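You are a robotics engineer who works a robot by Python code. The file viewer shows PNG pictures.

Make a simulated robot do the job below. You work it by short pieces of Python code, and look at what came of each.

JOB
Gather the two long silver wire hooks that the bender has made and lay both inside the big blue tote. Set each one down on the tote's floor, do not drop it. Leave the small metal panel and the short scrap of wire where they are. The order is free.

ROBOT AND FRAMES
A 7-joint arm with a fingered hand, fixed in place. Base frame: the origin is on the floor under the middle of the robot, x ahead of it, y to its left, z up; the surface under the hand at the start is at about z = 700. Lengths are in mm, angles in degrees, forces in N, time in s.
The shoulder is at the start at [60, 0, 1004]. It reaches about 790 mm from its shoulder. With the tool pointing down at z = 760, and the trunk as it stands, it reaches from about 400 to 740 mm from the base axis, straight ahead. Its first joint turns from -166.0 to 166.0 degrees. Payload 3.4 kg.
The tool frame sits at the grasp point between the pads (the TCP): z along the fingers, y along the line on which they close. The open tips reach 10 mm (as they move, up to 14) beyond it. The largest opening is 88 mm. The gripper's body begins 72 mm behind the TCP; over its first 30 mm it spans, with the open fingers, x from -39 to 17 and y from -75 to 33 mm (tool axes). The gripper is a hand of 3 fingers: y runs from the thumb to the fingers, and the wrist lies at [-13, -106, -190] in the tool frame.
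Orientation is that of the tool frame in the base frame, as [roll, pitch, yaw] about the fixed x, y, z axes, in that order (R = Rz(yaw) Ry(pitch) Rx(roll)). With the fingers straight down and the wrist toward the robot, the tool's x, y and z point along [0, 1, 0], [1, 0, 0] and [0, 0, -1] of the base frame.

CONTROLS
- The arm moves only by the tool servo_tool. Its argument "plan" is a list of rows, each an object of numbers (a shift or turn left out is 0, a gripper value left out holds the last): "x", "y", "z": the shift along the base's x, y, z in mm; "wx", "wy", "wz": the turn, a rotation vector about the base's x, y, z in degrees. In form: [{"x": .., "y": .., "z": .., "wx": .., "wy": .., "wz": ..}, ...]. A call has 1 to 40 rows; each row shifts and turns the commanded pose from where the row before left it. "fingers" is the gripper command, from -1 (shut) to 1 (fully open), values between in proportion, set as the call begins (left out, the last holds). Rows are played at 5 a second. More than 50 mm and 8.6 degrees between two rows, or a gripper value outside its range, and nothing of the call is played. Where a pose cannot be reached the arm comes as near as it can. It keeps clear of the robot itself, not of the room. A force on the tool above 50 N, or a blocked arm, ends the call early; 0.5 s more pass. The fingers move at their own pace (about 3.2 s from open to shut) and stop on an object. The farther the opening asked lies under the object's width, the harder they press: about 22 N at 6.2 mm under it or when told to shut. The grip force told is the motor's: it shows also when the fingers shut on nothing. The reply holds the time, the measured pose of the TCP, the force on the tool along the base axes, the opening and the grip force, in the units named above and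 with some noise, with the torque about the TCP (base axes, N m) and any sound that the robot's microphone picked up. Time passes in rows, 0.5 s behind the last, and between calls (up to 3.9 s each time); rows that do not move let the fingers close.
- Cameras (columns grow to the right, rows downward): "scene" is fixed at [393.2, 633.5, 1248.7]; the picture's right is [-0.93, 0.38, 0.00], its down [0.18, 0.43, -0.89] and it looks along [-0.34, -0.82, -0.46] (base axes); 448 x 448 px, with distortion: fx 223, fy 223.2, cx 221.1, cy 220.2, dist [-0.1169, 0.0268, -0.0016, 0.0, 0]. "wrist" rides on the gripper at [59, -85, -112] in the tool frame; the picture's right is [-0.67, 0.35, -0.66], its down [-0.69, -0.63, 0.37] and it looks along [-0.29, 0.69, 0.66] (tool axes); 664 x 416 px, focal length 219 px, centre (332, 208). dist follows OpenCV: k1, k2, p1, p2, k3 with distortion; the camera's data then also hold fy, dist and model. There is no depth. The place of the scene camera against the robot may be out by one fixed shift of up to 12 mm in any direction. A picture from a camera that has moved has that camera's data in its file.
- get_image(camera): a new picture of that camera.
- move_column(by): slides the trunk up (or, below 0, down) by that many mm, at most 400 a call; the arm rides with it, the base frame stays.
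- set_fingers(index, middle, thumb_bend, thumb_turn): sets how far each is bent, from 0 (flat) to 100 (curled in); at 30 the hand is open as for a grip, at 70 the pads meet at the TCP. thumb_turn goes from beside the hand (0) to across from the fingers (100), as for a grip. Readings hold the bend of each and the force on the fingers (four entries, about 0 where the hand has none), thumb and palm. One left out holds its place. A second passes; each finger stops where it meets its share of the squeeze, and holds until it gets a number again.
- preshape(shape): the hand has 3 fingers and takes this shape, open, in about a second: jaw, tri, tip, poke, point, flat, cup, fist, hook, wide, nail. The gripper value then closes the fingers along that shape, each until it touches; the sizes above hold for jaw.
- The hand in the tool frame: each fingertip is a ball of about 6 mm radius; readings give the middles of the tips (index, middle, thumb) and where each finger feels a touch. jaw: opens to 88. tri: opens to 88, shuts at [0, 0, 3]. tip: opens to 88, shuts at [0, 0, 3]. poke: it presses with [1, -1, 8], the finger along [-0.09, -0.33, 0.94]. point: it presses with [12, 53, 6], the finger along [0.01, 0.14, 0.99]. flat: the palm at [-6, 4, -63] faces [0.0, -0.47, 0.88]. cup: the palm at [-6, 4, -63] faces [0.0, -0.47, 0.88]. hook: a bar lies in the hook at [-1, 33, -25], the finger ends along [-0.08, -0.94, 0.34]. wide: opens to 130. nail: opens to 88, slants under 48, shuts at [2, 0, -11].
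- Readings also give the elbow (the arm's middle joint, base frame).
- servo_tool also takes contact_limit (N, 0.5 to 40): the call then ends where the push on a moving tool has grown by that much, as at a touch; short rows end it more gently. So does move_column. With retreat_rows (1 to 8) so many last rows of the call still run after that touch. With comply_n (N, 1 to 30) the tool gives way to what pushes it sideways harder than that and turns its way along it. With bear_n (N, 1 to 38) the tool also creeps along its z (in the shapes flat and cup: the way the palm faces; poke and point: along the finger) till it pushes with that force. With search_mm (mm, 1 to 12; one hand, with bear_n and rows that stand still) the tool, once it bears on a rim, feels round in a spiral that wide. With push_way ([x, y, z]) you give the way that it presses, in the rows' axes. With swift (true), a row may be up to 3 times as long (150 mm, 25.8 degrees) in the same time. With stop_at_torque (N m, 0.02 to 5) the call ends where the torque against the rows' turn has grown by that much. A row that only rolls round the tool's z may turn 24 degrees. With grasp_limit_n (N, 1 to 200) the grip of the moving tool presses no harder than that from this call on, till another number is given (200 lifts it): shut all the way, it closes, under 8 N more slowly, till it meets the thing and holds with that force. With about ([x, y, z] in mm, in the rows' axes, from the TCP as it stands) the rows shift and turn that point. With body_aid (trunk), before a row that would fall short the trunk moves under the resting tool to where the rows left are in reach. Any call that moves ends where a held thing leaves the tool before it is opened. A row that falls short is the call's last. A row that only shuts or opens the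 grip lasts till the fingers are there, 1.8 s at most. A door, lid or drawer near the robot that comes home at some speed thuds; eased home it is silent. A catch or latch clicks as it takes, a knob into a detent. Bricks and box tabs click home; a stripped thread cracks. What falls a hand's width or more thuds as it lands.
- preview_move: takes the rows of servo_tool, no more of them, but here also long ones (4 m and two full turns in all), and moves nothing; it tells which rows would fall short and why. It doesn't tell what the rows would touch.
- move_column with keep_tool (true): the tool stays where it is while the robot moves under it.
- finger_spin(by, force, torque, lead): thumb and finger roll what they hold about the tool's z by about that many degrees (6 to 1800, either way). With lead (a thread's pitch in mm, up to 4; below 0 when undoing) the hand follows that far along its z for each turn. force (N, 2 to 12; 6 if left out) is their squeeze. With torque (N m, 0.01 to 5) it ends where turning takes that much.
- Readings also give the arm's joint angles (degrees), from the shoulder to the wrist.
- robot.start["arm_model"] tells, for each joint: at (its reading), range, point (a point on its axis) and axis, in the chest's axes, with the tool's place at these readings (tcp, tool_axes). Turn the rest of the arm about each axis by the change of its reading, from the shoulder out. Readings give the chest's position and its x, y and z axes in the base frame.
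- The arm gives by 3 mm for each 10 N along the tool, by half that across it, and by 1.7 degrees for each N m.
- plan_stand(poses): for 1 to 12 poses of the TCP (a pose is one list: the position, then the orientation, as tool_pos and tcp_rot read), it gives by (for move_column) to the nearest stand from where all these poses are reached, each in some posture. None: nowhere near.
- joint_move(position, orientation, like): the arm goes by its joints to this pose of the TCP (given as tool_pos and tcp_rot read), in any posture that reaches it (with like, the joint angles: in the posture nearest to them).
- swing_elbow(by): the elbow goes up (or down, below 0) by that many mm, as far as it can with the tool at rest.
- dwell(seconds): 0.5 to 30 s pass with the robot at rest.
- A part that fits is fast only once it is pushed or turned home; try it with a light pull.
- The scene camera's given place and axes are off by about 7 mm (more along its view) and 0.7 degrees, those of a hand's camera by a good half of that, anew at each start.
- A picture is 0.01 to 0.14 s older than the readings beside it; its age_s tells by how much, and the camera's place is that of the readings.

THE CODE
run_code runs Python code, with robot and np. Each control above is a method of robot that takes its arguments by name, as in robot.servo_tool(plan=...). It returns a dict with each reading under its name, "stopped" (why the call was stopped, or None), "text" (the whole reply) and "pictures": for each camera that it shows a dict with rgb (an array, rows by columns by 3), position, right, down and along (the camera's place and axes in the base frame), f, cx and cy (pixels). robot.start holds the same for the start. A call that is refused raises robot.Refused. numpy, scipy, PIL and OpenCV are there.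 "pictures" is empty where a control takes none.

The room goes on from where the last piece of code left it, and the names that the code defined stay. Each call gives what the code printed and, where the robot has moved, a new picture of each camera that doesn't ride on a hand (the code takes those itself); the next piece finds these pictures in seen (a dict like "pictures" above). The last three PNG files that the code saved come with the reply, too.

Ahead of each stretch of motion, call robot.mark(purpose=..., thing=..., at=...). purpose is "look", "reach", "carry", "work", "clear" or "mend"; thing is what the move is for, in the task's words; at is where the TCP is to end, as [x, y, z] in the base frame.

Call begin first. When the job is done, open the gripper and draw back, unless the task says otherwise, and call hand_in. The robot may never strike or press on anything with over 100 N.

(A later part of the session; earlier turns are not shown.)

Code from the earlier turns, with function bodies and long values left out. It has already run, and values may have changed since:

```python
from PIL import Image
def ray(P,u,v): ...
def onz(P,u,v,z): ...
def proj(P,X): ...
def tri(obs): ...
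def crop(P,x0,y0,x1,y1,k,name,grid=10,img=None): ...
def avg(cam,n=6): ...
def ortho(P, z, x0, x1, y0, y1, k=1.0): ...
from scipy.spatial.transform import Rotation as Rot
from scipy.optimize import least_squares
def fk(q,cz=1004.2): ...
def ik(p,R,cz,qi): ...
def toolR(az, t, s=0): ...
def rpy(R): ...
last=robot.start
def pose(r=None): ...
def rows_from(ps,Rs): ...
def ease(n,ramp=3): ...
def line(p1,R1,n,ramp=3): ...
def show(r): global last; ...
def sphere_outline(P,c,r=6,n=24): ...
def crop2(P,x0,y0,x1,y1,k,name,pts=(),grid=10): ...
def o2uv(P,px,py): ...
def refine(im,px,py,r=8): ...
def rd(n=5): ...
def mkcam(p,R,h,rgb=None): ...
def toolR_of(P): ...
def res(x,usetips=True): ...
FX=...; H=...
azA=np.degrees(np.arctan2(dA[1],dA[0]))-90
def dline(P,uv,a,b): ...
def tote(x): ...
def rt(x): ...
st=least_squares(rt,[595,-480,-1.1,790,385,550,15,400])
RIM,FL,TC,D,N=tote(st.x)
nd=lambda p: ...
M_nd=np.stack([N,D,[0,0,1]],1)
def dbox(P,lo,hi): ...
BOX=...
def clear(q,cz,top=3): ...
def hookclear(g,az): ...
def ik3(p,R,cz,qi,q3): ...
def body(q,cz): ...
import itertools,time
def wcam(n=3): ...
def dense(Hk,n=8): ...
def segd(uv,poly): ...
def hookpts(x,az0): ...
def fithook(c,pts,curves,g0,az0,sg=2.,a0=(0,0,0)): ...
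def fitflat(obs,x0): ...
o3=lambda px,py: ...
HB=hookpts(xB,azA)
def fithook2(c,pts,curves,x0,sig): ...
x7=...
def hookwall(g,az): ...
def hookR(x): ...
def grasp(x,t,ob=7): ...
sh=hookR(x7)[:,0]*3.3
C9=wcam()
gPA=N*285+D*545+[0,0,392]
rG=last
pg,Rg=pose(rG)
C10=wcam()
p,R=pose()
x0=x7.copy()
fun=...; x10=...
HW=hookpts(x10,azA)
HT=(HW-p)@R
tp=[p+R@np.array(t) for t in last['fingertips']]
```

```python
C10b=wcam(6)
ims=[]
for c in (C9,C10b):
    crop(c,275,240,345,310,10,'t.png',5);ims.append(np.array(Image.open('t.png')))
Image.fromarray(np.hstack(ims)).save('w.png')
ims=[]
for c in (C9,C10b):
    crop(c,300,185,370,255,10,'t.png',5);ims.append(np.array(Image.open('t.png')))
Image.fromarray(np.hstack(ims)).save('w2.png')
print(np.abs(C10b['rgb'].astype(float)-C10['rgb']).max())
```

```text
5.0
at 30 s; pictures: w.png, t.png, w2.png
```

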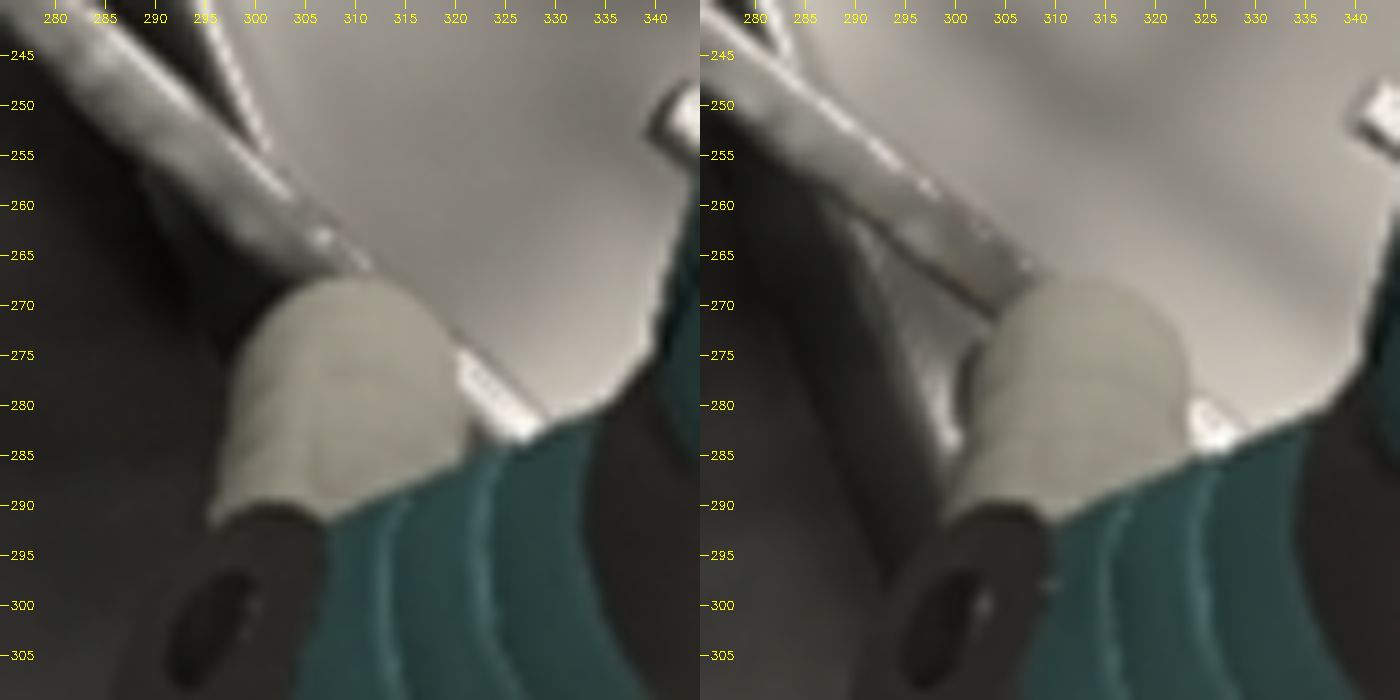

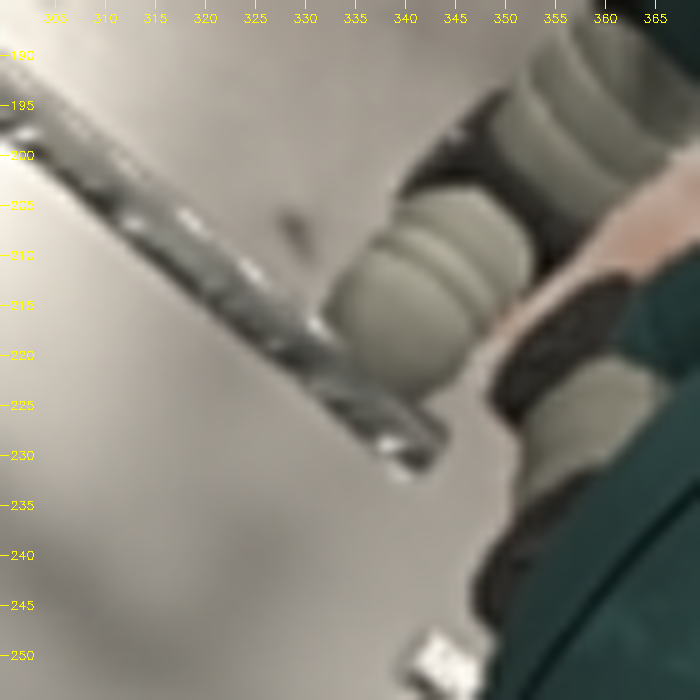

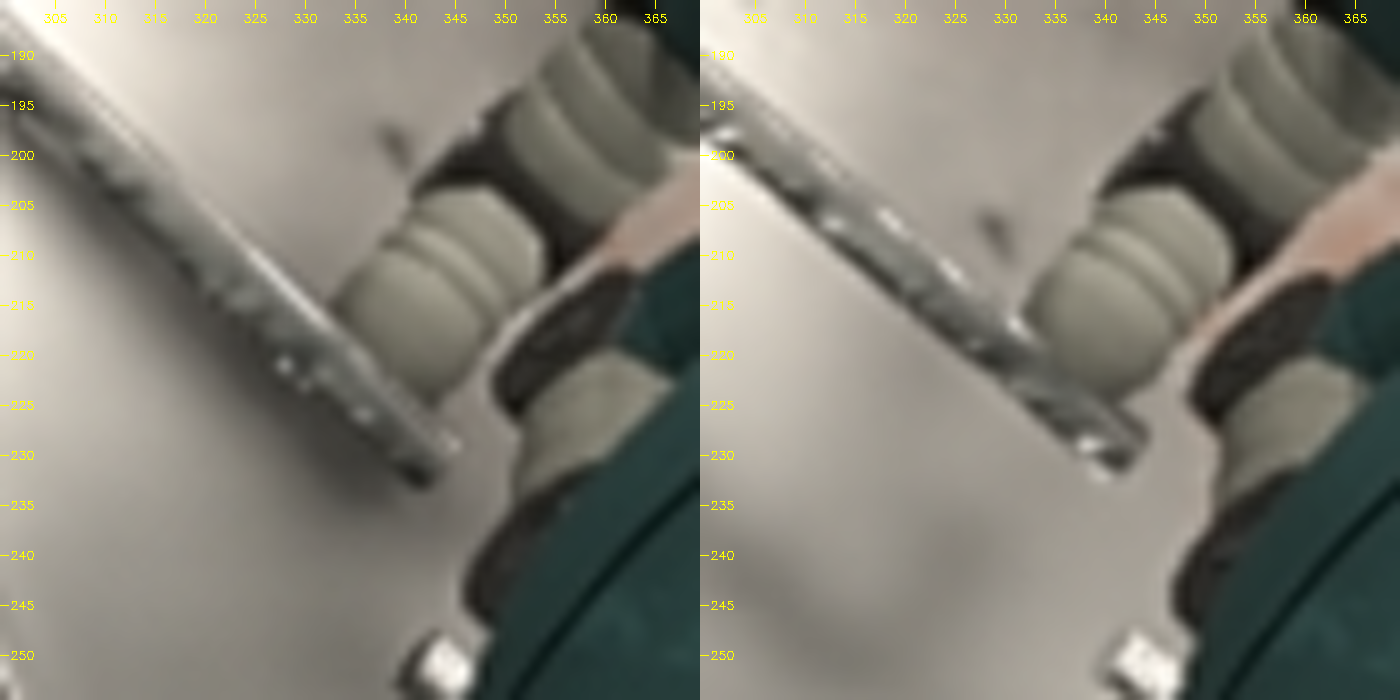

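```python
HT=(hookpts(np.array([223.8,-599.5,730.5,-49.2,-2,-4.5]),azA)-p)@R;HTd=dense(HT,10)
ZF=389.7
def cand(t,azs,ns,ds,cz):
    out=[]
    for az,n_,d_ in itertools.product(azs,ns,ds):
        g=N*n_+D*d_+[0,0,385];R_=toolR(az,t);P=(g+HTd@toolR(az,8).T)@M_nd
        wall=min(P[:,0].min()-135,494-P[:,0].max(),P[:,1].min()-323)
        if wall<25 or np.linalg.norm(g+R_@np.array([-13,-106,-190.])-[60,0,cz])>563: continue
        cl=min(clear(ik3(g,R_,cz,np.array([25,90,q3,50,-30,50,120.]),q3)[0],cz,1)[0] for q3 in (-30,-55))
        out.append((min(cl[0],wall),az,n_,d_,round(wall),cl,P))
    return out
cA=cand(8,(-125,-118,-111,-104),(255,270,285,300),(525,540,555),775)
cB=cand(18,(-132,-125,-118,-111,-104),(320,335,350),(510,525,540),775)
from scipy.spatial.distance import cdist
o=[]
for a in cA:
    for b in cB:
        gap=cdist(a[6][:,:2],b[6][:,:2]).min()-5
        o.append((min(a[0],b[0],gap*1.5),round(gap),a[:6],b[:6]))
for e in sorted(o,reverse=True)[:10]: print(e)
```

```text
(np.float64(25.723537299378904), 21, (28, -125, 255, 540, 29, (28, 'estop', 'elbow')), (np.float64(25.723537299378904), -125, 320, 525, 26, (27, 'near', 'fore')))
(np.float64(25.723537299378847), 35, (28, -125, 255, 540, 29, (28, 'estop', 'elbow')), (np.float64(25.723537299378847), -125, 335, 525, 26, (27, 'near', 'fore')))
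(np.float64(25.723537299378847), 28, (np.float64(25.723537299378904), -125, 255, 525, 26, (44, 'estop', 'elbow')), (np.float64(25.723537299378847), -125, 335, 525, 26, (27, 'near', 'fore')))
(24, 21, (24, -125, 270, 540, 41, (24, 'estop', 'elbow')), (np.float64(25.723537299378847), -125, 335, 525, 26, (27, 'near', 'fore')))
(23, 35, (28, -125, 255, 540, 29, (28, 'estop', 'elbow')), (23, -118, 350, 525, 36, (23, 'near', 'fore')))
(23, 32, (np.float64(25.15743023050817), -118, 270, 540, 25, (37, 'estop', 'elbow')), (23, -118, 350, 525, 36, (23, 'near', 'fore')))
(23, 29, (np.float64(25.723537299378904), -125, 255, 525, 26, (44, 'estop', 'elbow')), (23, -118, 350, 525, 36, (23, 'near', 'fore')))
(23, 23, (np.float64(25.157430230508197), -118, 270, 525, 25, (45, 'near', 'fore')), (23, -118, 350, 525, 36, (23, 'near', 'fore')))
(23, 22, (28, -125, 255, 540, 29, (28, 'estop', 'elbow')), (23, -118, 335, 525, 36, (23, 'near', 'fore')))
(23, 22, (24, -125, 270, 540, 41, (24, 'estop', 'elbow')), (23, -118, 350, 525, 36, (23, 'near', 'fore')))
at 30 s; pictures: none, as the robot has not moved
```

```python
from scipy.interpolate import PchipInterpolator
def path(wps,Rs,n,ramp=3,start=None):
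    p0,R0=pose() if start is None else start
    W=np.vstack([p0]+list(wps));rv=np.array([np.zeros(3)]+[Rot.from_matrix(R_@R0.T).as_rotvec() for R_ in Rs])
    u=np.r_[0,np.cumsum(np.linalg.norm(np.diff(W,axis=0),axis=1))];u/=u[-1];s=ease(n,ramp)
    ps=PchipInterpolator(u,W)(s);rs=[Rot.from_rotvec(v).as_matrix()@R0 for v in PchipInterpolator(u,rv)(s)]
    return ps,rs
def check(ps,rs,cz,q3s=(-30,-55),hook=None,every=2):
    q={k:np.array(last['joint angles']) for k in q3s}
    for i,(p_,R_) in enumerate(zip(ps,rs)):
        o=[]
        for k in q3s:
            q[k],e=ik3(p_,R_,cz,q[k],k);o.append((round(q[k][3]),round(e),clear(q[k],cz,1)[0]))
        if hook is not None:
            P=(p_+hook@R_.T)@M_nd;o.append(min((round(dbox(P,*b).min()),k) for k,b in BOX.items()))
        if i%every==0 or i==len(ps)-1: print(i,nd(p_),o)
W_=lambda n,d,z:N*n+D*d+np.array([0,0,z])
p,R=pose();print(nd(p))
ps,rs=path([p+[6,4,22],W_(60,610,768),W_(325,545,772)],[R,toolR(-110,8),toolR(-128,8)],20,5)
check(ps,rs,869,hook=HTd)
plan=rows_from(ps,rs);pv=robot.preview_move(plan=plan)['text'];print(pv)
gPA=W_(266,535,385)
robot.mark(purpose='carry',thing='first long silver wire hook',at=[float(v) for v in gPA])
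if 'every row is in reach' in pv:
    show(robot.servo_tool(plan=plan))
C11=wcam();p,R=pose();r11=last
def edges(c):
    P=[]
    for Q in (RIM,FL):
        for a,b in (((-1,-1),(-1,1)),((-1,1),(1,1)),((1,1),(1,-1)),((1,-1),(-1,-1))): P+=list(np.linspace(Q[a],Q[b],20))
    P=np.array(P);return proj(c,P[(P-c['position'])@c['along']>30])
crop2(C11,0,0,664,416,2,'w2.png',np.vstack([proj(C11,dense(p+HT@R.T,15)),edges(C11)]),50)
crop2(C11,260,185,380,310,8,'w.png',(),10)
```

```text
[-76.1 655.1 724.6]
0 [-76.1 655.1 724.6] [(59, 0, (39, 'conv', 'hand')), (59, 0, (39, 'conv', 'hand')), (7, 'conv')]
2 [-72.2 654.8 740.7] [(59, 0, (55, 'conv', 'hand')), (59, 0, (55, 'conv', 'hand')), (23, 'conv')]
4 [-54.3 650.4 753.8] [(62, 0, (68, 'conv', 'hand')), (62, 0, (68, 'conv', 'hand')), (36, 'conv')]
6 [ -3.9 632.3 763.6] [(70, 0, (78, 'conv', 'hand')), (70, 0, (78, 'conv', 'hand')), (46, 'conv')]
8 [ 58.1 610.6 767.9] [(76, 0, (82, 'conv', 'hand')), (76, 0, (82, 'conv', 'hand')), (50, 'conv')]
10 [113.2 594.6 769.5] [(77, 0, (84, 'conv', 'hand')), (77, 0, (84, 'conv', 'hand')), (53, 'conv')]
12 [168.9 579.6 770.6] [(73, 0, (85, 'conv', 'hand')), (73, 0, (85, 'conv', 'hand')), (46, 'plate2')]
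14 [225.1 565.9 771.5] [(66, 0, (86, 'conv', 'hand')), (66, 0, (86, 'conv', 'hand')), (34, 'plate2')]
16 [277.2 554.4 771.9] [(54, 0, (94, 'conv', 'hand')), (54, 0, (94, 'conv', 'hand')), (66, 'conv')]
18 [310.6 547.7 772. ] [(41, 0, (110, 'conv', 'hand')), (41, 0, (110, 'conv', 'hand')), (70, 'conv')]
20 [325. 545. 772.] [(33, 0, (118, 'conv', 'hand')), (33, 0, (118, 'conv', 'hand')), (76, 'conv')]
every row is in reach
fingertips at the last pose, as now bent (base frame): [[518.0, -362.0, 783.0], [525.0, -332.0, 819.0], [549.0, -320.0, 782.0]]
{'stopped': None, 't': 35.1, 'tool_pos': [533.8, -342.0, 770.9], 'tcp_rot': [179.9, -8.1, -38.2], 'ft_force': [-0.3, -0.3, 0.2], 'ft_torque': [-0.01, 0.0, -0.01], 'width': 39.9, 'grip_force': 8.2, 'shape': 'nail', 'bend': [60.0, 100.0, 40.0, 100.0], 'finger forces': [7.7, 0.1, 0.0, 0.0, 8.1, 0.1], 'fingertips': [[1.4, 26.4, -11.6], [-7.2, -1.5, -49.0], [0.9, -26.0, -10.5]], 'touch': [[1.7, 22.2, -10.6], None, [-2.2, -23.1, -3.6]], 'joint angles': [10.1, 70.7, -56.0, 32.3, 13.9, 84.6, 96.4], 'elbow': [301.6, -74.3, 939.0], "joints allow a turn about the tool's z of": [0.0, -170.0], 'trunk travel left (down, up)': [-342.0, 248.0], 'chest position': [0.9, 0.4, 868.8]}
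at 35 s; pictures: scene, w2.png, w.png
```

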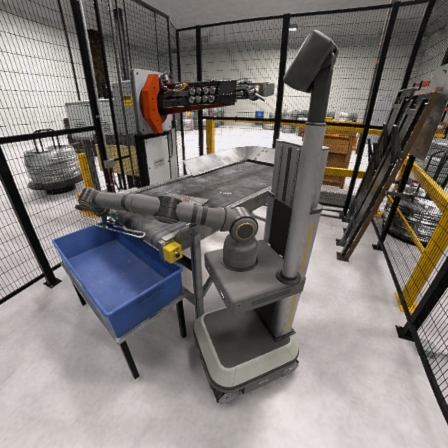

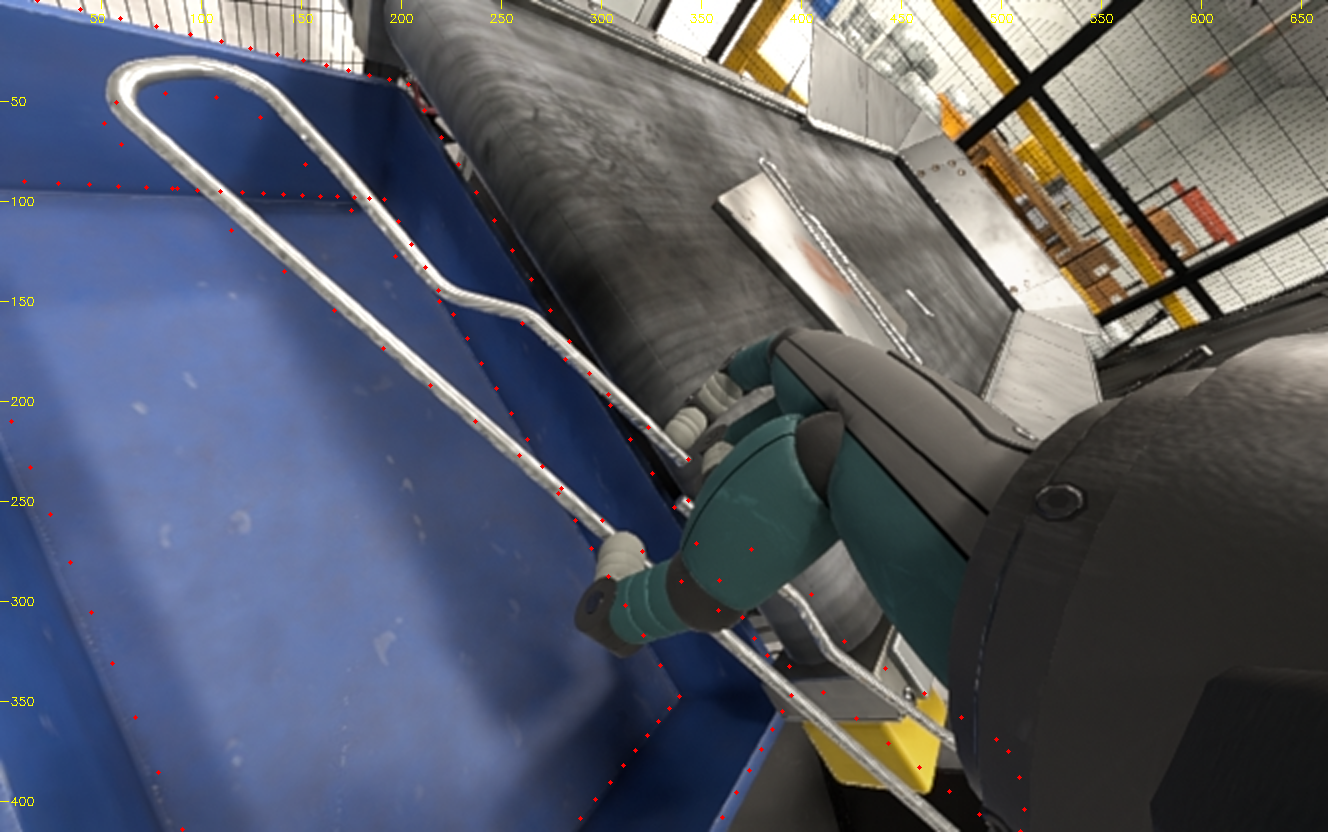

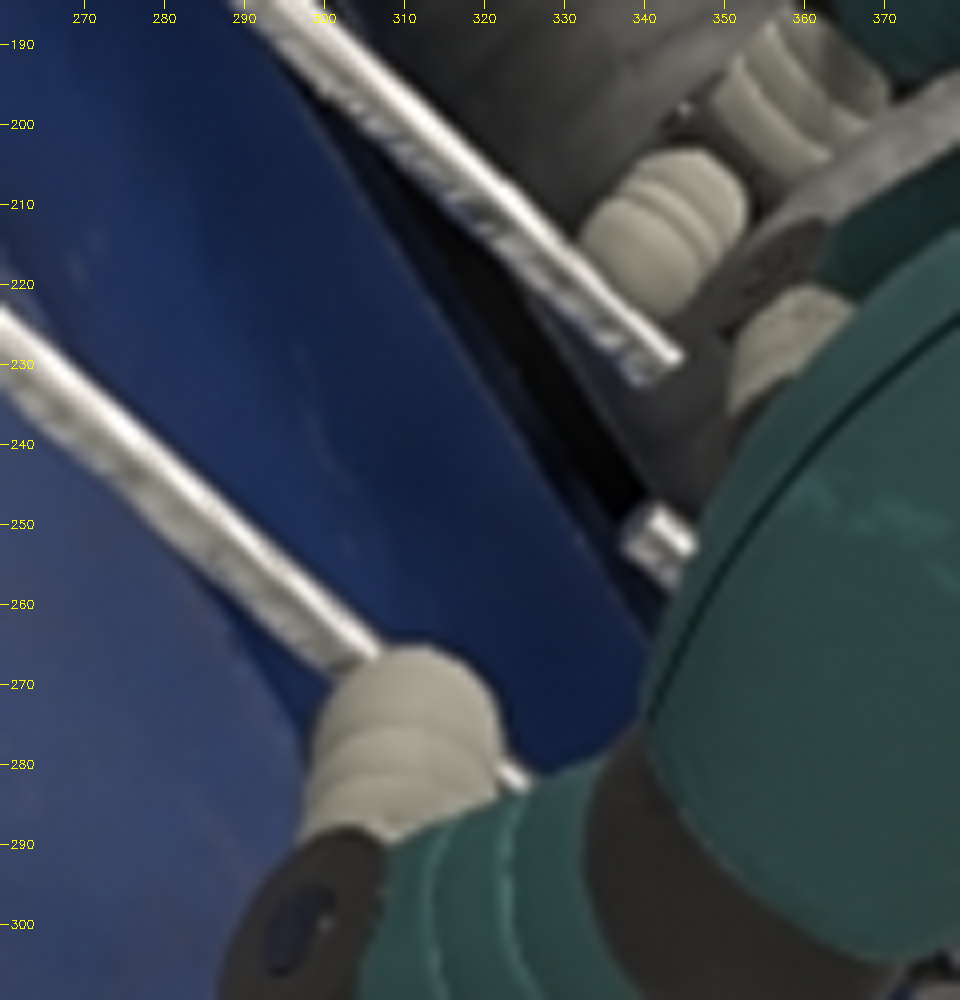

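```python
ct=mkcam(np.zeros(3),np.eye(3),H)
def wirepos(c,e1,e2,y,x=0):
    n=np.cross(ray(ct,*e1),ray(ct,*e2));n/=np.linalg.norm(n)
    if n[1]<0:n=-n
    o=ct['position'];return o[2]+(-2.4-n[0]*(x-o[0])-n[1]*(y-o[1]))/n[2]
for nm,e1,e2 in (('C9',(310,264.5),(329,281.5)),('C10',(309,266.3),(329,283)),('C11',(307,266.3),(326,282.5))):
    print(nm,[round(wirepos(ct,e1,e2,y),1) for y in (-22,-21,-20,-19)])
for nm,e1,e2 in (('C9',(332,215.5),(346,229)),('C10',(331,215.5),(345,227.5)),('C11',(332,217),(345,229))):
    print(nm,[round(wirepos(ct,e1,e2,y),1) for y in (18,19,20,21)])
print(proj(ct,[[1.6,-28.6,-10.8],[-0.9,-25.9,-10.9],[0.9,-26,-10.5],[1.4,26.4,-11.6]]))
x0=np.r_[p+R@np.array([-2,-20,-6]),-22,2,-6]
x11,fun=fithook2(C11,{17:(341.5,230),16:(264,157),15:(222,146.5),0:(340.5,251),1:(396,296),2:(415.5,327)},{(8,9):[(75,72),(150,135),(262,227.5),(300,264),(372,326),(450,392)],(10,15):[(60,43),(95,33),(130,44),(175,92)],(2,3):[(465,365)]},x0,np.array([10,10,10,20,20,20.]))
print(x11,fun,R.T@(x11[:3]-p));HT=(hookpts(x11,azA)-p)@R;HTd=dense(HT,10);print(HT[[0,17]],hookpts(x11,azA)[[5,11]])
ps,rs=path([W_(318,542,580),W_(290,538,500),W_(266,535,415)],[R,toolR(-124,8),toolR(-120,7)],11,2,start=(p+[0,0,-95],R))
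check(ps,rs,774,hook=HTd,every=1)
```

```text
C9 [np.float64(-8.9), np.float64(-7.3), np.float64(-5.6), np.float64(-4.0)]
C10 [np.float64(-6.9), np.float64(-5.2), np.float64(-3.5), np.float64(-1.8)]
C11 [np.float64(-5.3), np.float64(-3.6), np.float64(-1.9), np.float64(-0.2)]
C9 [np.float64(-10.9), np.float64(-9.9), np.float64(-8.9), np.float64(-7.9)]
C10 [np.float64(-10.8), np.float64(-9.8), np.float64(-8.7), np.float64(-7.7)]
C11 [np.float64(-10.0), np.float64(-8.9), np.float64(-7.9), np.float64(-6.9)]
[[308.1 280.2]
 [313.3 278.7]
 [310.6 277.1]
 [340.4 215.9]]
[ 543.  -323.9  771.9  -20.1    1.2   -9.9] [-0.1  0.1 -0.5  0.1 -0.  -0.2  0.4  0.5 -0.9  0.8 -0.3 -0.4 -0.3  0.3
  1.5  3.2 -1.9 -1.7 -1.8 -0.5  2.5 -0.3 -0.3  0.6  0.1 -0.3  0.2 -0.4
  2.7] [ -3.8 -20.   -1.6]
[[-12.9   5.4  -7.3]
 [ -6.6  19.5  -8.9]] [[ 389.4 -216.8  772.2]
 [ 672.8 -453.9  777.4]]
0 [324.  544.9 675.9] [(34, 0, (67, 'conv', 'hand')), (34, 0, (67, 'conv', 'hand')), (37, 'conv')]
1 [323.9 544.9 665.7] [(35, 0, (66, 'conv', 'hand')), (35, 0, (66, 'conv', 'hand')), (37, 'conv')]
2 [323.3 544.6 645.4] [(38, 0, (65, 'conv', 'hand')), (38, 0, (65, 'conv', 'hand')), (37, 'conv')]
3 [321.4 543.6 615.5] [(42, 0, (64, 'conv', 'hand')), (42, 0, (64, 'conv', 'hand')), (35, 'conv')]
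4 [318.6 542.3 586.2] [(45, 0, (61, 'conv', 'hand')), (45, 0, (61, 'conv', 'hand')), (33, 'conv')]
5 [312.8 540.8 557.5] [(48, 0, (55, 'conv', 'hand')), (48, 0, (55, 'conv', 'hand')), (38, 'near')]
6 [301.6 539.4 529.5] [(54, 0, (45, 'conv', 'hand')), (54, 0, (45, 'conv', 'hand')), (38, 'near')]
7 [290.4 538.1 501.3] [(58, 0, (45, 'conv', 'hand')), (58, 0, (45, 'conv', 'hand')), (39, 'near')]
8 [281.7 536.9 472.8] [(59, 0, (58, 'conv', 'hand')), (59, 0, (58, 'conv', 'hand')), (39, 'near')]
9 [273.6 535.9 444. ] [(59, 0, (62, 'conv', 'fore')), (59, 0, (68, 'conv', 'wrist')), (40, 'near')]
10 [268.4 535.3 424.7] [(58, 0, (56, 'conv', 'fore')), (58, 0, (72, 'conv', 'wrist')), (35, 'left')]
11 [266. 535. 415.] [(58, 0, (54, 'conv', 'fore')), (58, 0, (70, 'estop', 'elbow')), (31, 'left')]
at 35 s; pictures: none, as the robot has not moved
```

```python
def rt2(x):
    rim,fl,*_=tote(x);o=list(rt(x)*0.5)
    o+=list(proj(C11,fl[(-1,-1)])[0]-(341,346.5))+list(proj(C11,rim[(-1,-1)])[0]-(391.5,354))
    o+=[dline(C11,uv,fl[(1,1)],fl[(1,-1)]) for uv in [(2,222),(82,412)]]+[dline(C11,uv,fl[(1,1)],fl[(-1,1)]) for uv in [(5,95.5),(170,102)]]+[dline(C11,(290,414),fl[(-1,-1)],fl[(1,-1)]),dline(C11,(296,274),fl[(-1,-1)],fl[(-1,1)]),dline(C11,(360,414),rim[(-1,-1)],rim[(1,-1)])]
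    return np.array(o)
st2=least_squares(rt2,st.x);print(st2.x,st2.fun);a,b,*_=tote(st2.x);print({k:nd(v) for k,v in a.items()},{k:nd(v) for k,v in b.items()})
out=[]
for az,t,s,n_,d_ in itertools.product((-122,-116,-110),(8,11),(6,),(265,275,285),(515,525,535)):
    g=W_(n_,d_,387);R_=toolR(az,t,s);P=(g+HTd@R_.T)@M_nd;wall=(round(P[:,0].min()-135),round(P[:,1].min()-323))
    if min(wall)<20 or np.linalg.norm(g+R_@np.array([-13,-106,-190.])-[60,0,869])>567: continue
    o=[]
    for q3 in (-30,-55):
        q,e=ik3(g,R_,869,np.array([25,90,q3,50,-30,50,120.]),q3);o.append((round(q[3]),clear(q,869,1)[0]))
    print(az,t,s,n_,d_,wall,round(P[:,2].min()),o)
Cx=wcam(1);print(np.abs(Cx['rgb'].astype(float)-C11['rgb']).max())
```

```text
[ 595.7 -477.3   -1.1  775.   384.4  543.6   11.9  395.3] [-0.2  0.3  0.5  0.9  0.1  1.  -0.2  0.6  0.2  0.   0.4 -0.1  0.3  0.
  0.3  0.3  0.4 -0.8 -0.8 -0.8 -0.5  4.1  1.7 -3.4  0.5  0.   0.1  0.3
  0.3  0.6 -1.5]
{(-1, -1): array([126.5, 306.1, 543.6]), (-1, 1): array([ 126.6, 1081.1,  543.6]), (1, -1): array([510.9, 306. , 543.6]), (1, 1): array([ 511. , 1081. ,  543.6])} {(-1, -1): array([138.4, 318. , 395.3]), (-1, 1): array([ 138.5, 1069.2,  395.3]), (1, -1): array([499. , 318. , 395.3]), (1, 1): array([ 499. , 1069.1,  395.3])}
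-122 11 6 265 525 (36, 28) 379 [(35, (25, 'estop', 'elbow')), (35, (29, 'estop', 'elbow'))]
-116 8 6 275 515 (29, 27) 388 [(38, (36, 'estop', 'elbow')), (38, (40, 'estop', 'elbow'))]
-116 8 6 285 515 (39, 27) 388 [(33, (31, 'estop', 'elbow')), (33, (36, 'estop', 'elbow'))]
-116 11 6 265 515 (20, 27) 379 [(47, (36, 'conv', 'fore')), (47, (48, 'conv', 'fore'))]
-116 11 6 265 525 (20, 37) 379 [(42, (30, 'conv', 'fore')), (42, (39, 'estop', 'elbow'))]
-116 11 6 265 535 (20, 47) 379 [(35, (20, 'conv', 'fore')), (35, (24, 'estop', 'elbow'))]
-116 11 6 275 515 (30, 27) 379 [(44, (41, 'conv', 'fore')), (44, (51, 'estop', 'elbow'))]
-116 11 6 275 525 (30, 37) 379 [(38, (32, 'conv', 'fore')), (38, (36, 'estop', 'elbow'))]
-116 11 6 285 515 (40, 27) 379 [(40, (42, 'estop', 'elbow')), (40, (48, 'estop', 'elbow'))]
-116 11 6 285 525 (40, 37) 379 [(33, (27, 'estop', 'elbow')), (33, (32, 'estop', 'elbow'))]
-110 8 6 285 515 (24, 38) 388 [(40, (41, 'conv', 'fore')), (40, (46, 'estop', 'elbow'))]
-110 8 6 285 525 (24, 48) 388 [(33, (26, 'estop', 'elbow')), (33, (30, 'estop', 'elbow'))]
-110 11 6 285 515 (25, 37) 379 [(46, (43, 'conv', 'fore')), (46, (52, 'near', 'fore'))]
-110 11 6 285 525 (25, 47) 379 [(40, (36, 'conv', 'fore')), (40, (42, 'estop', 'elbow'))]
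-110 11 6 285 535 (25, 57) 379 [(33, (22, 'estop', 'elbow')), (33, (25, 'estop', 'elbow'))]
7.0
at 35 s; pictures: none, as the robot has not moved
```

```python
p,R=pose();gPA=W_(270,520,393)
robot.mark(purpose='carry',thing='first long silver wire hook',at=[float(v) for v in gPA])
ps,rs=path([W_(318,535,590),W_(292,524,495),W_(270,520,408)],[toolR(-127,8,2),toolR(-122,9,5),toolR(-119,9,6)],12,2)
q={k:np.array(last['joint angles']) for k in (-30,-55)};mc=[]
for p_,R_ in zip(ps,rs):
    for k in q:
        q[k],e=ik3(p_,R_,869,q[k],k);mc.append(clear(q[k],869,1)[0])
    P=(p_+HTd@R_.T)@M_nd;mc.append(min((round(dbox(P,*b).min()),k,'hook') for k,b in BOX.items()))
print(sorted(mc)[:5])
plan=rows_from(ps,rs);pv=robot.preview_move(plan=plan+[{'z':-20}])['text'];print(pv)
if 'every row is in reach' in pv and min(mc)[0]>22:
    show(robot.servo_tool(plan=plan))
    if not last['stopped']:
        show(robot.servo_tool(plan=[{'z':-2.5}]*9,contact_limit=2))
C12=wcam();p,R=pose();r12=last;print(clear(np.array(last['joint angles']),last['chest position'][2]))
crop2(C12,0,0,664,416,2,'w2.png',proj(C12,dense(p+HT@R.T,15)),50)
crop2(C12,260,185,380,310,8,'w.png',(),10)
S12=avg('scene',3);crop2(S12,40,180,270,350,6,'s.png',(),20)
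```

```text
[(27, 'near', 'hook'), (27, 'near', 'hook'), (27, 'near', 'hook'), (27, 'near', 'hook'), (28, 'conv', 'hook')]
every row is in reach
fingertips at the last pose, as now bent (base frame): [[461.0, -368.0, 397.0], [461.0, -340.0, 436.0], [486.0, -322.0, 402.0]]
{'stopped': None, 't': 38.2, 'tool_pos': [474.5, -345.2, 408.0], 'tcp_rot': [-173.8, -8.9, -30.0], 'ft_force': [0.1, -0.3, -1.1], 'ft_torque': [0.02, -0.03, 0.0], 'width': 39.9, 'grip_force': 7.9, 'shape': 'nail', 'bend': [60.0, 100.0, 40.0, 100.0], 'finger forces': [7.7, 0.1, 0.1, 0.0, 8.1, 0.0], 'fingertips': [[1.4, 26.4, -11.6], [-7.2, -1.5, -49.0], [0.9, -26.0, -10.5]], 'touch': [[0.4, 22.3, -10.7], None, [-1.9, -22.8, -4.4]], 'joint angles': [11.2, 102.6, -45.9, 44.3, 21.7, 39.1, 102.1], 'elbow': [298.4, -73.3, 789.8], "joints allow a turn about the tool's z of": [10.0, -140.0], 'trunk travel left (down, up)': [-342.0, 248.0], 'chest position': [0.8, 0.4, 868.8]}
{'stopped': None, 't': 40.4, 'tool_pos': [474.3, -343.5, 386.3], 'tcp_rot': [-173.8, -8.9, -29.9], 'ft_force': [0.7, 0.1, -2.1], 'ft_torque': [-0.02, 0.02, 0.01], 'width': 39.9, 'grip_force': 7.6, 'shape': 'nail', 'bend': [60.0, 100.0, 40.0, 100.0], 'finger forces': [7.7, 0.0, 0.1, 0.0, 8.0, 0.0], 'fingertips': [[1.4, 26.4, -11.6], [-7.2, -1.5, -49.0], [0.9, -26.0, -10.5]], 'touch': [[0.7, 21.9, -10.3], None, [-2.0, -22.5, -3.6]], 'joint angles': [14.6, 108.4, -47.5, 34.8, 20.9, 41.6, 105.4], 'elbow': [285.1, -87.2, 765.4], "joints allow a turn about the tool's z of": [0.0, -130.0], 'trunk travel left (down, up)': [-342.0, 248.0], 'chest position': [0.8, 0.4, 868.8]}
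[(30, 'estop', 'elbow'), (41, 'conv', 'fore'), (63, 'plate', 'elbow')]
at 40 s; pictures: scene, w2.png, w.png, s.png
```

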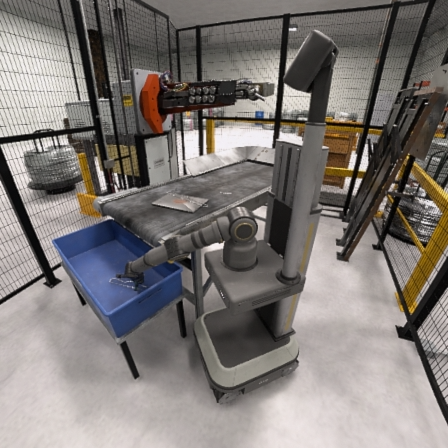

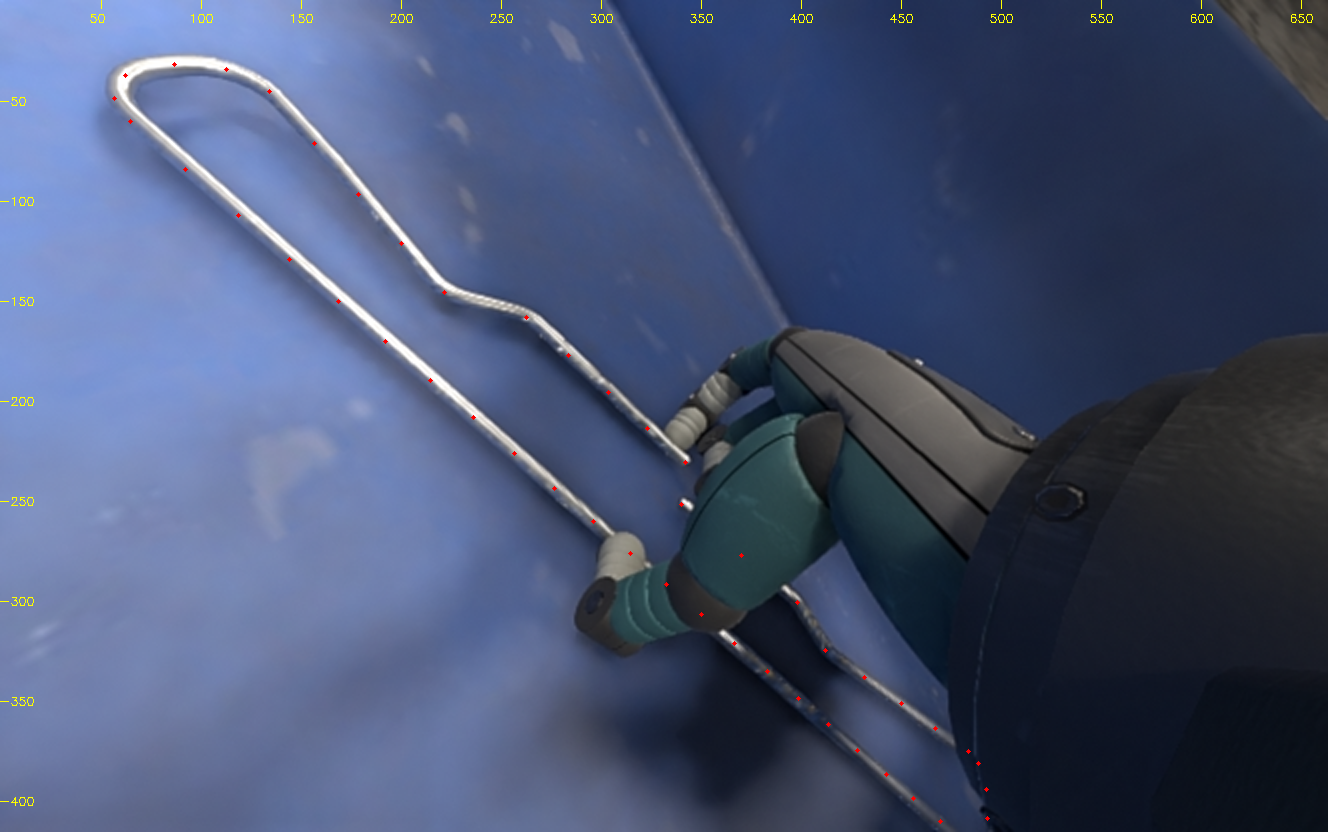

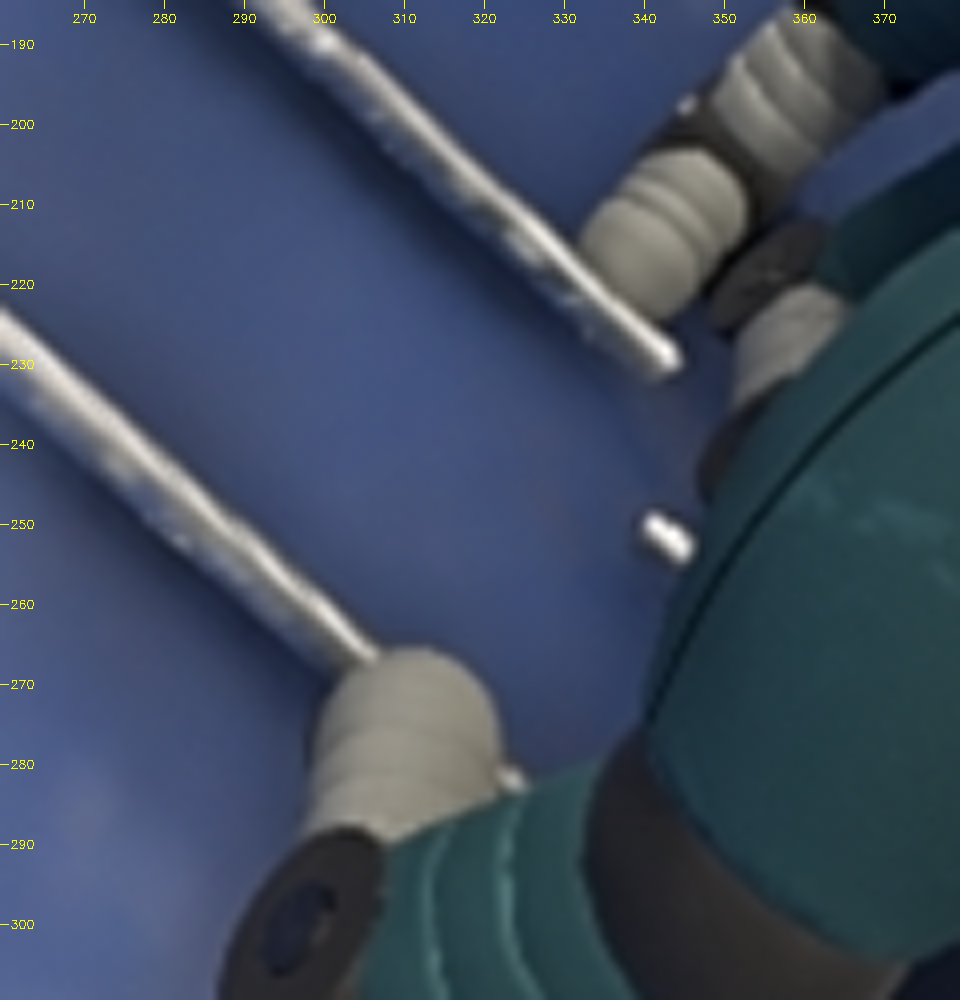

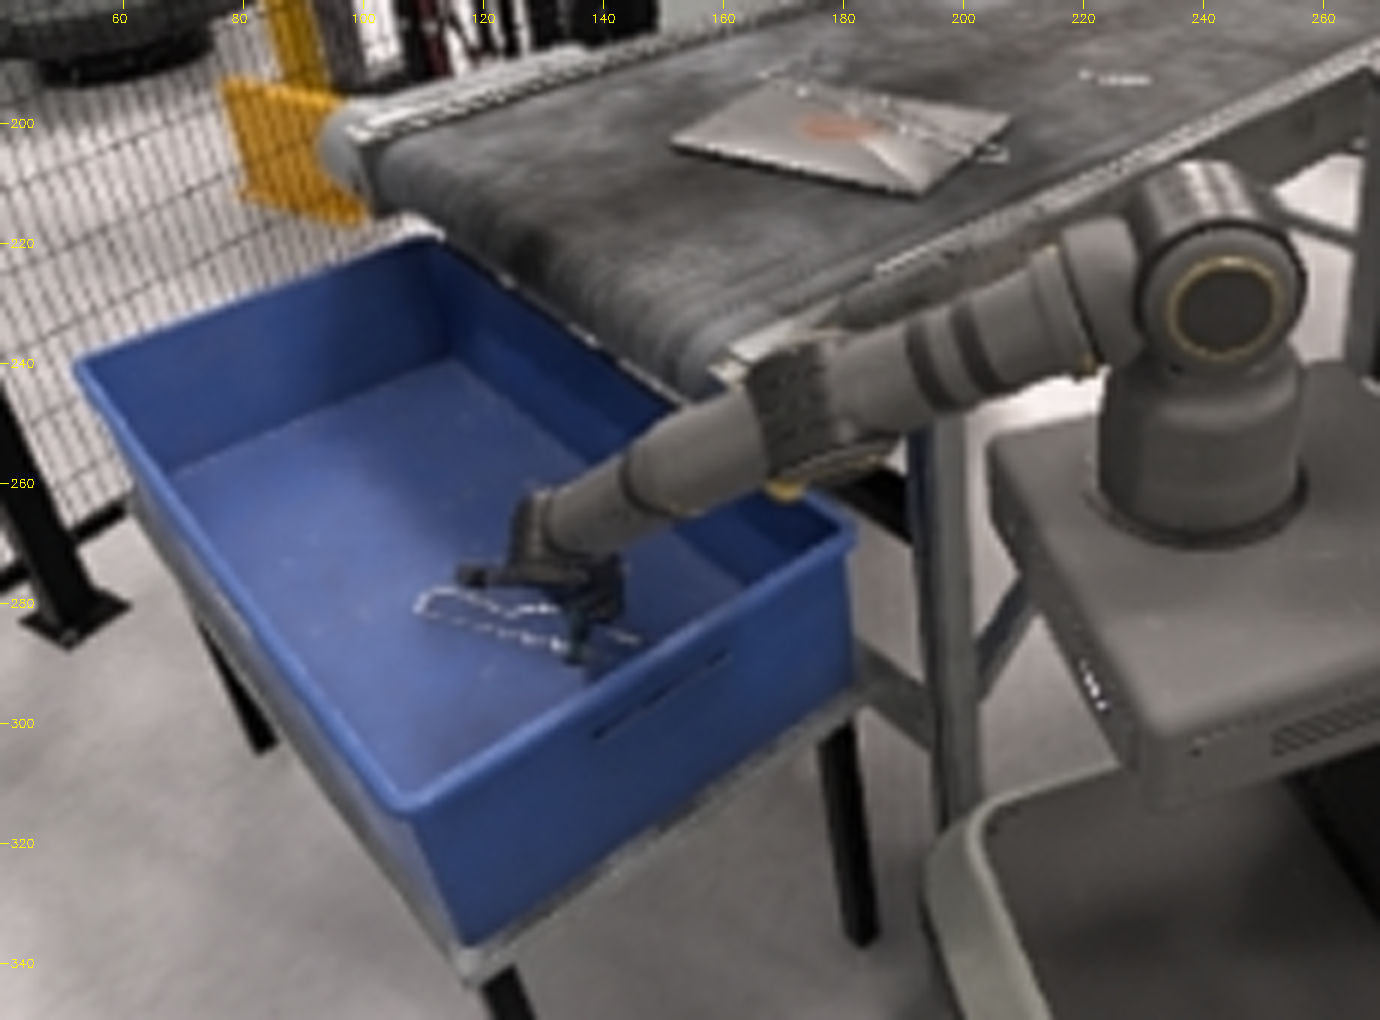

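```python
for a,b in [((192.3,321.5),(141,231)),((203,242),(228,62)),((193.5,332),(139.5,268)),((200,313),(180,204))]: print(tri([(C11,*a),(C12,*b)]))
def orth2(c,z): return ortho(c,z,400,720,-620,-200,1.5)
Image.fromarray(np.hstack([orth2(C11,378),orth2(C12,378)])).save('w.png')
print((p+HT@R.T)[:,2].min(),(p+HT@R.T)[:,2].max(),[nd(v) for v in (p+HT@R.T)[[4,5,6,7]]])
for dz in (0,-5,-10,-15):
    q,e=ik3(p+[0,0,dz],R,869,np.array(last['joint angles']),-48);print(dz,q,e,clear(q,869))
```

```text
(array([ 568.8, -338.2,  389.5]), [0.23869711713963662, 0.238697117139736])
(array([ 558.6, -490.7,  383.4]), [0.12117704489123843, 0.12117704489147291])
(array([ 565.2, -321.6,  386. ]), [0.36643594168509236, 0.36643594168521304])
(array([ 557.5, -350.3,  398.7]), [1.1997714588596051, 1.1997714588595654])
384.5519651451065 396.49176912640917 [array([167.4, 365.5, 386.3]), array([169.7, 357. , 385.7]), array([177.5, 351. , 385.1]), array([186.7, 350. , 384.6])]
0 [ 14.2 108.4 -48.   35.3  22.   41.3 105.1] 6.671524239712814e-06 [(32, 'estop', 'elbow'), (41, 'conv', 'fore'), (65, 'near', 'fore')]
-5 [ 15.5 109.8 -48.   32.3  20.8  42.2 106.3] 2.2258130685385635e-05 [(25, 'estop', 'elbow'), (38, 'conv', 'fore'), (58, 'plate', 'elbow')]
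-10 [ 17.1 111.5 -48.   28.8  19.5  43.3 107.6] 7.12634749577501e-05 [(17, 'estop', 'elbow'), (35, 'conv', 'fore'), (51, 'plate', 'elbow')]
-15 [ 19.3 113.5 -48.   24.   17.7  45.  109.2] 0.00018910759794105097 [(7, 'estop', 'elbow'), (29, 'conv', 'fore'), (43, 'plate', 'elbow')]
at 40 s; pictures: w.png
```

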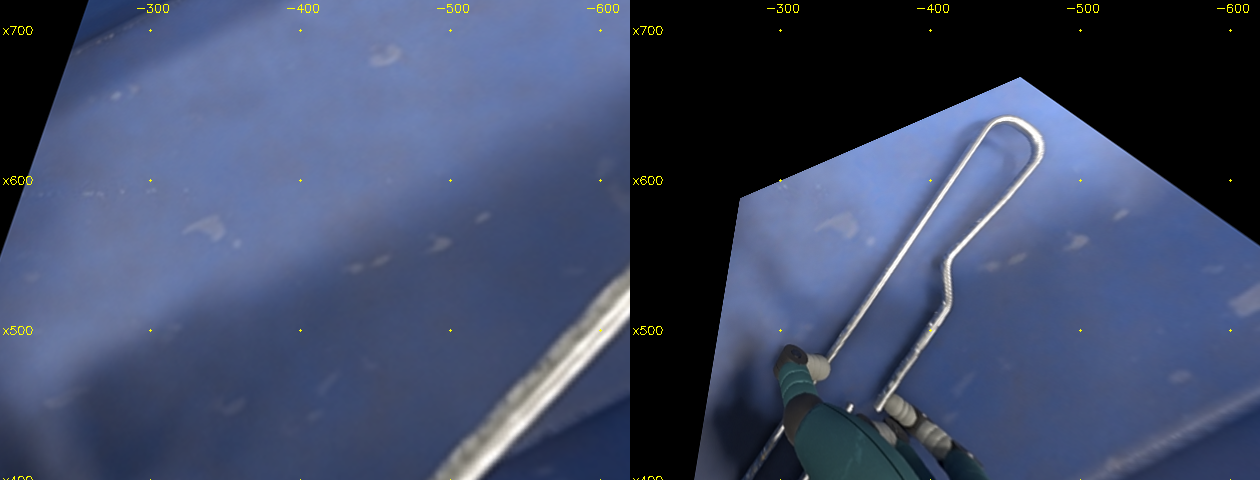

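```python
show(robot.servo_tool(plan=[{'x':-0.5,'y':0.6,'z':-2}]*5,contact_limit=2))
C13=wcam();p,R=pose();print(clear(np.array(last['joint angles']),last['chest position'][2]))
crop2(C13,0,0,664,416,2,'w2.png',proj(C13,dense(p+HT@R.T,15)),50)
```

```text
{'stopped': "stopped in row 4: the force on the tool changed by as much as was asked; the commanded pose now lies on the row's line, as far along as the tool got", 't': 41.8, 'tool_pos': [473.3, -342.9, 382.9], 'tcp_rot': [-173.8, -8.9, -29.9], 'ft_force': [0.7, 0.0, -1.1], 'ft_torque': [-0.03, -0.02, 0.0], 'width': 40.2, 'grip_force': 8.1, 'shape': 'nail', 'bend': [60.0, 100.0, 40.0, 100.0], 'finger forces': [7.9, 0.0, 0.0, 0.1, 7.8, 0.0], 'fingertips': [[1.4, 26.4, -11.6], [-7.2, -1.5, -49.0], [0.9, -26.0, -10.5]], 'touch': [[0.7, 21.9, -10.3], None, [-1.7, -22.6, -3.7]], 'joint angles': [14.9, 109.4, -47.7, 33.6, 20.7, 41.7, 106.0], 'elbow': [282.0, -88.2, 763.2], "joints allow a turn about the tool's z of": [0.0, -130.0], 'trunk travel left (down, up)': [-342.0, 248.0], 'chest position': [0.7, 0.4, 868.8], 'stopped in row 4': "the force on the tool changed by as much as was asked; the commanded pose now lies on the row's line, as far along as the tool got"}
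[(27, 'estop', 'elbow'), (40, 'conv', 'fore'), (61, 'near', 'fore')]
at 42 s; pictures: scene, w2.png
```

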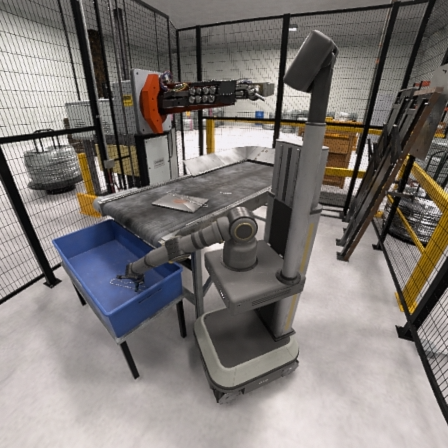

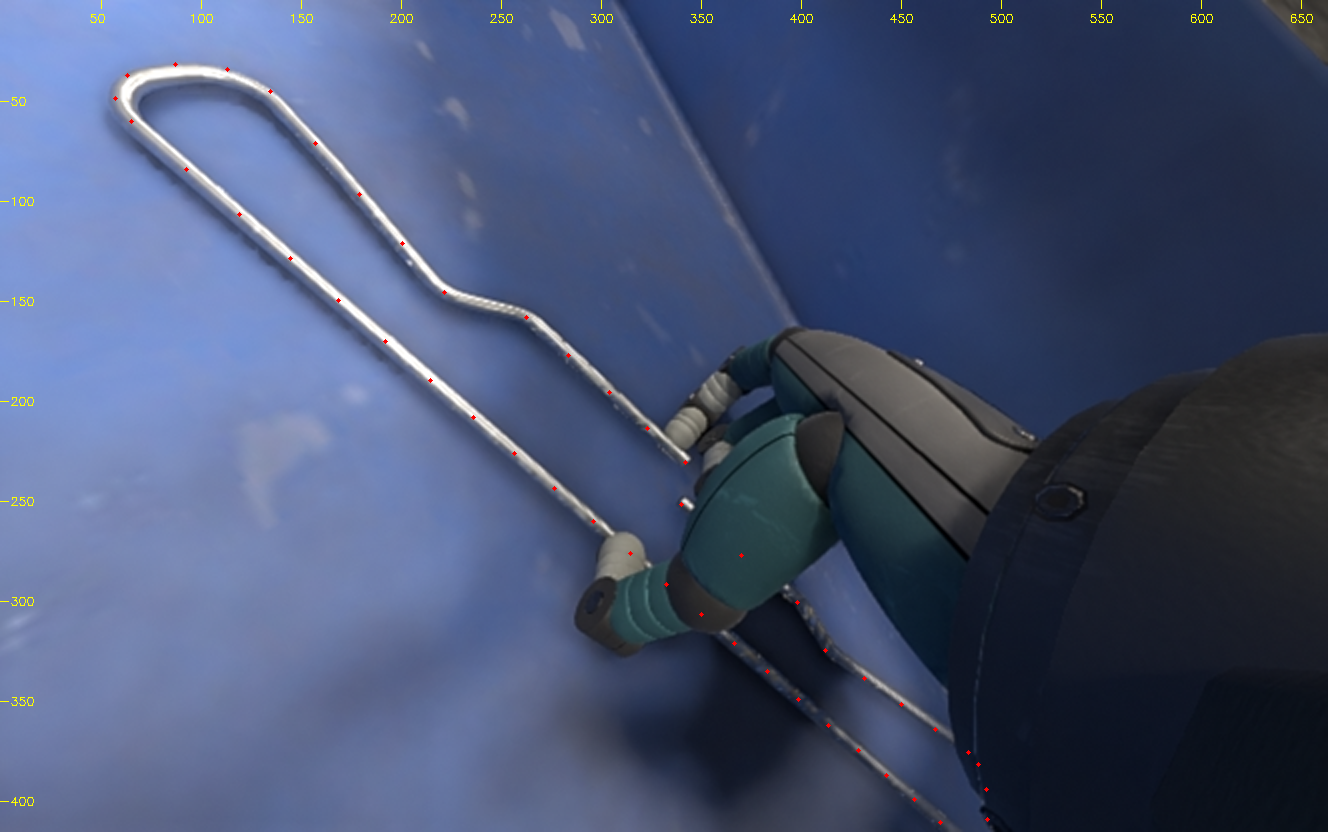

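```python
show(robot.servo_tool(plan=[{'z':-1.0},{},{}]))
if last['mean force'][2]>-0.4 or last['ft_force'][2]>0.5:
    p,R=pose();HAt=p+HT@R.T;pPA=p.copy()
    robot.mark(purpose='clear',thing='first long silver wire hook',at=[float(v) for v in p+[0,0,30]])
    show(robot.servo_tool(plan=[{},{'z':0.7},{'z':1.5},{'z':2},{'z':8},{'z':18}],fingers=0.16))
C14=wcam();p,R=pose()
crop2(C14,0,0,664,416,2,'w2.png',proj(C14,dense(HAt,15)) if 'HAt' in globals() else (),50)
```

```text
{'stopped': None, 't': 42.5, 'tool_pos': [473.5, -342.9, 382.8], 'tcp_rot': [-173.8, -8.8, -29.7], 'ft_force': [0.1, -0.8, -0.5], 'mean force': [-0.05, 0.27, 0.6], 'ft_torque': [-0.03, 0.03, 0.02], 'width': 40.2, 'grip_force': 8.1, 'shape': 'nail', 'bend': [60.0, 100.0, 40.0, 100.0], 'finger forces': [9.1, 0.0, 0.0, 0.0, 8.0, 0.1], 'fingertips': [[1.4, 26.4, -11.6], [-7.2, -1.5, -49.0], [0.9, -26.0, -10.5]], 'touch': [[1.3, 23.1, -9.1], None, [-1.6, -22.8, -4.2]], 'joint angles': [15.0, 109.5, -47.7, 33.4, 20.7, 41.8, 106.1], 'elbow': [282.0, -88.2, 763.2], "joints allow a turn about the tool's z of": [0.0, -130.0], 'trunk travel left (down, up)': [-342.0, 248.0], 'chest position': [0.7, 0.5, 868.9]}
{'stopped': None, 't': 45.2, 'tool_pos': [474.2, -343.4, 410.9], 'tcp_rot': [-173.7, -8.8, -29.7], 'ft_force': [-0.1, 0.7, 0.2], 'ft_torque': [0.03, 0.01, -0.02], 'width': 50.8, 'grip_force': 0.0, 'shape': 'nail', 'bend': [52.0, 94.0, 38.0, 100.0], 'finger forces': [0.1, 0.0, 0.0, 0.0, 0.1, 0.1], 'fingertips': [[-0.3, 32.2, -8.8], [-6.4, -2.7, -41.6], [-0.3, -32.2, -9.3]], 'joint angles': [10.5, 101.6, -45.4, 46.2, 21.5, 38.2, 101.7], 'elbow': [299.6, -69.3, 794.5], "joints allow a turn about the tool's z of": [10.0, -140.0], 'trunk travel left (down, up)': [-342.0, 248.0], 'chest position': [0.7, 0.4,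 868.8]}
at 45 s; pictures: scene, w2.png
```

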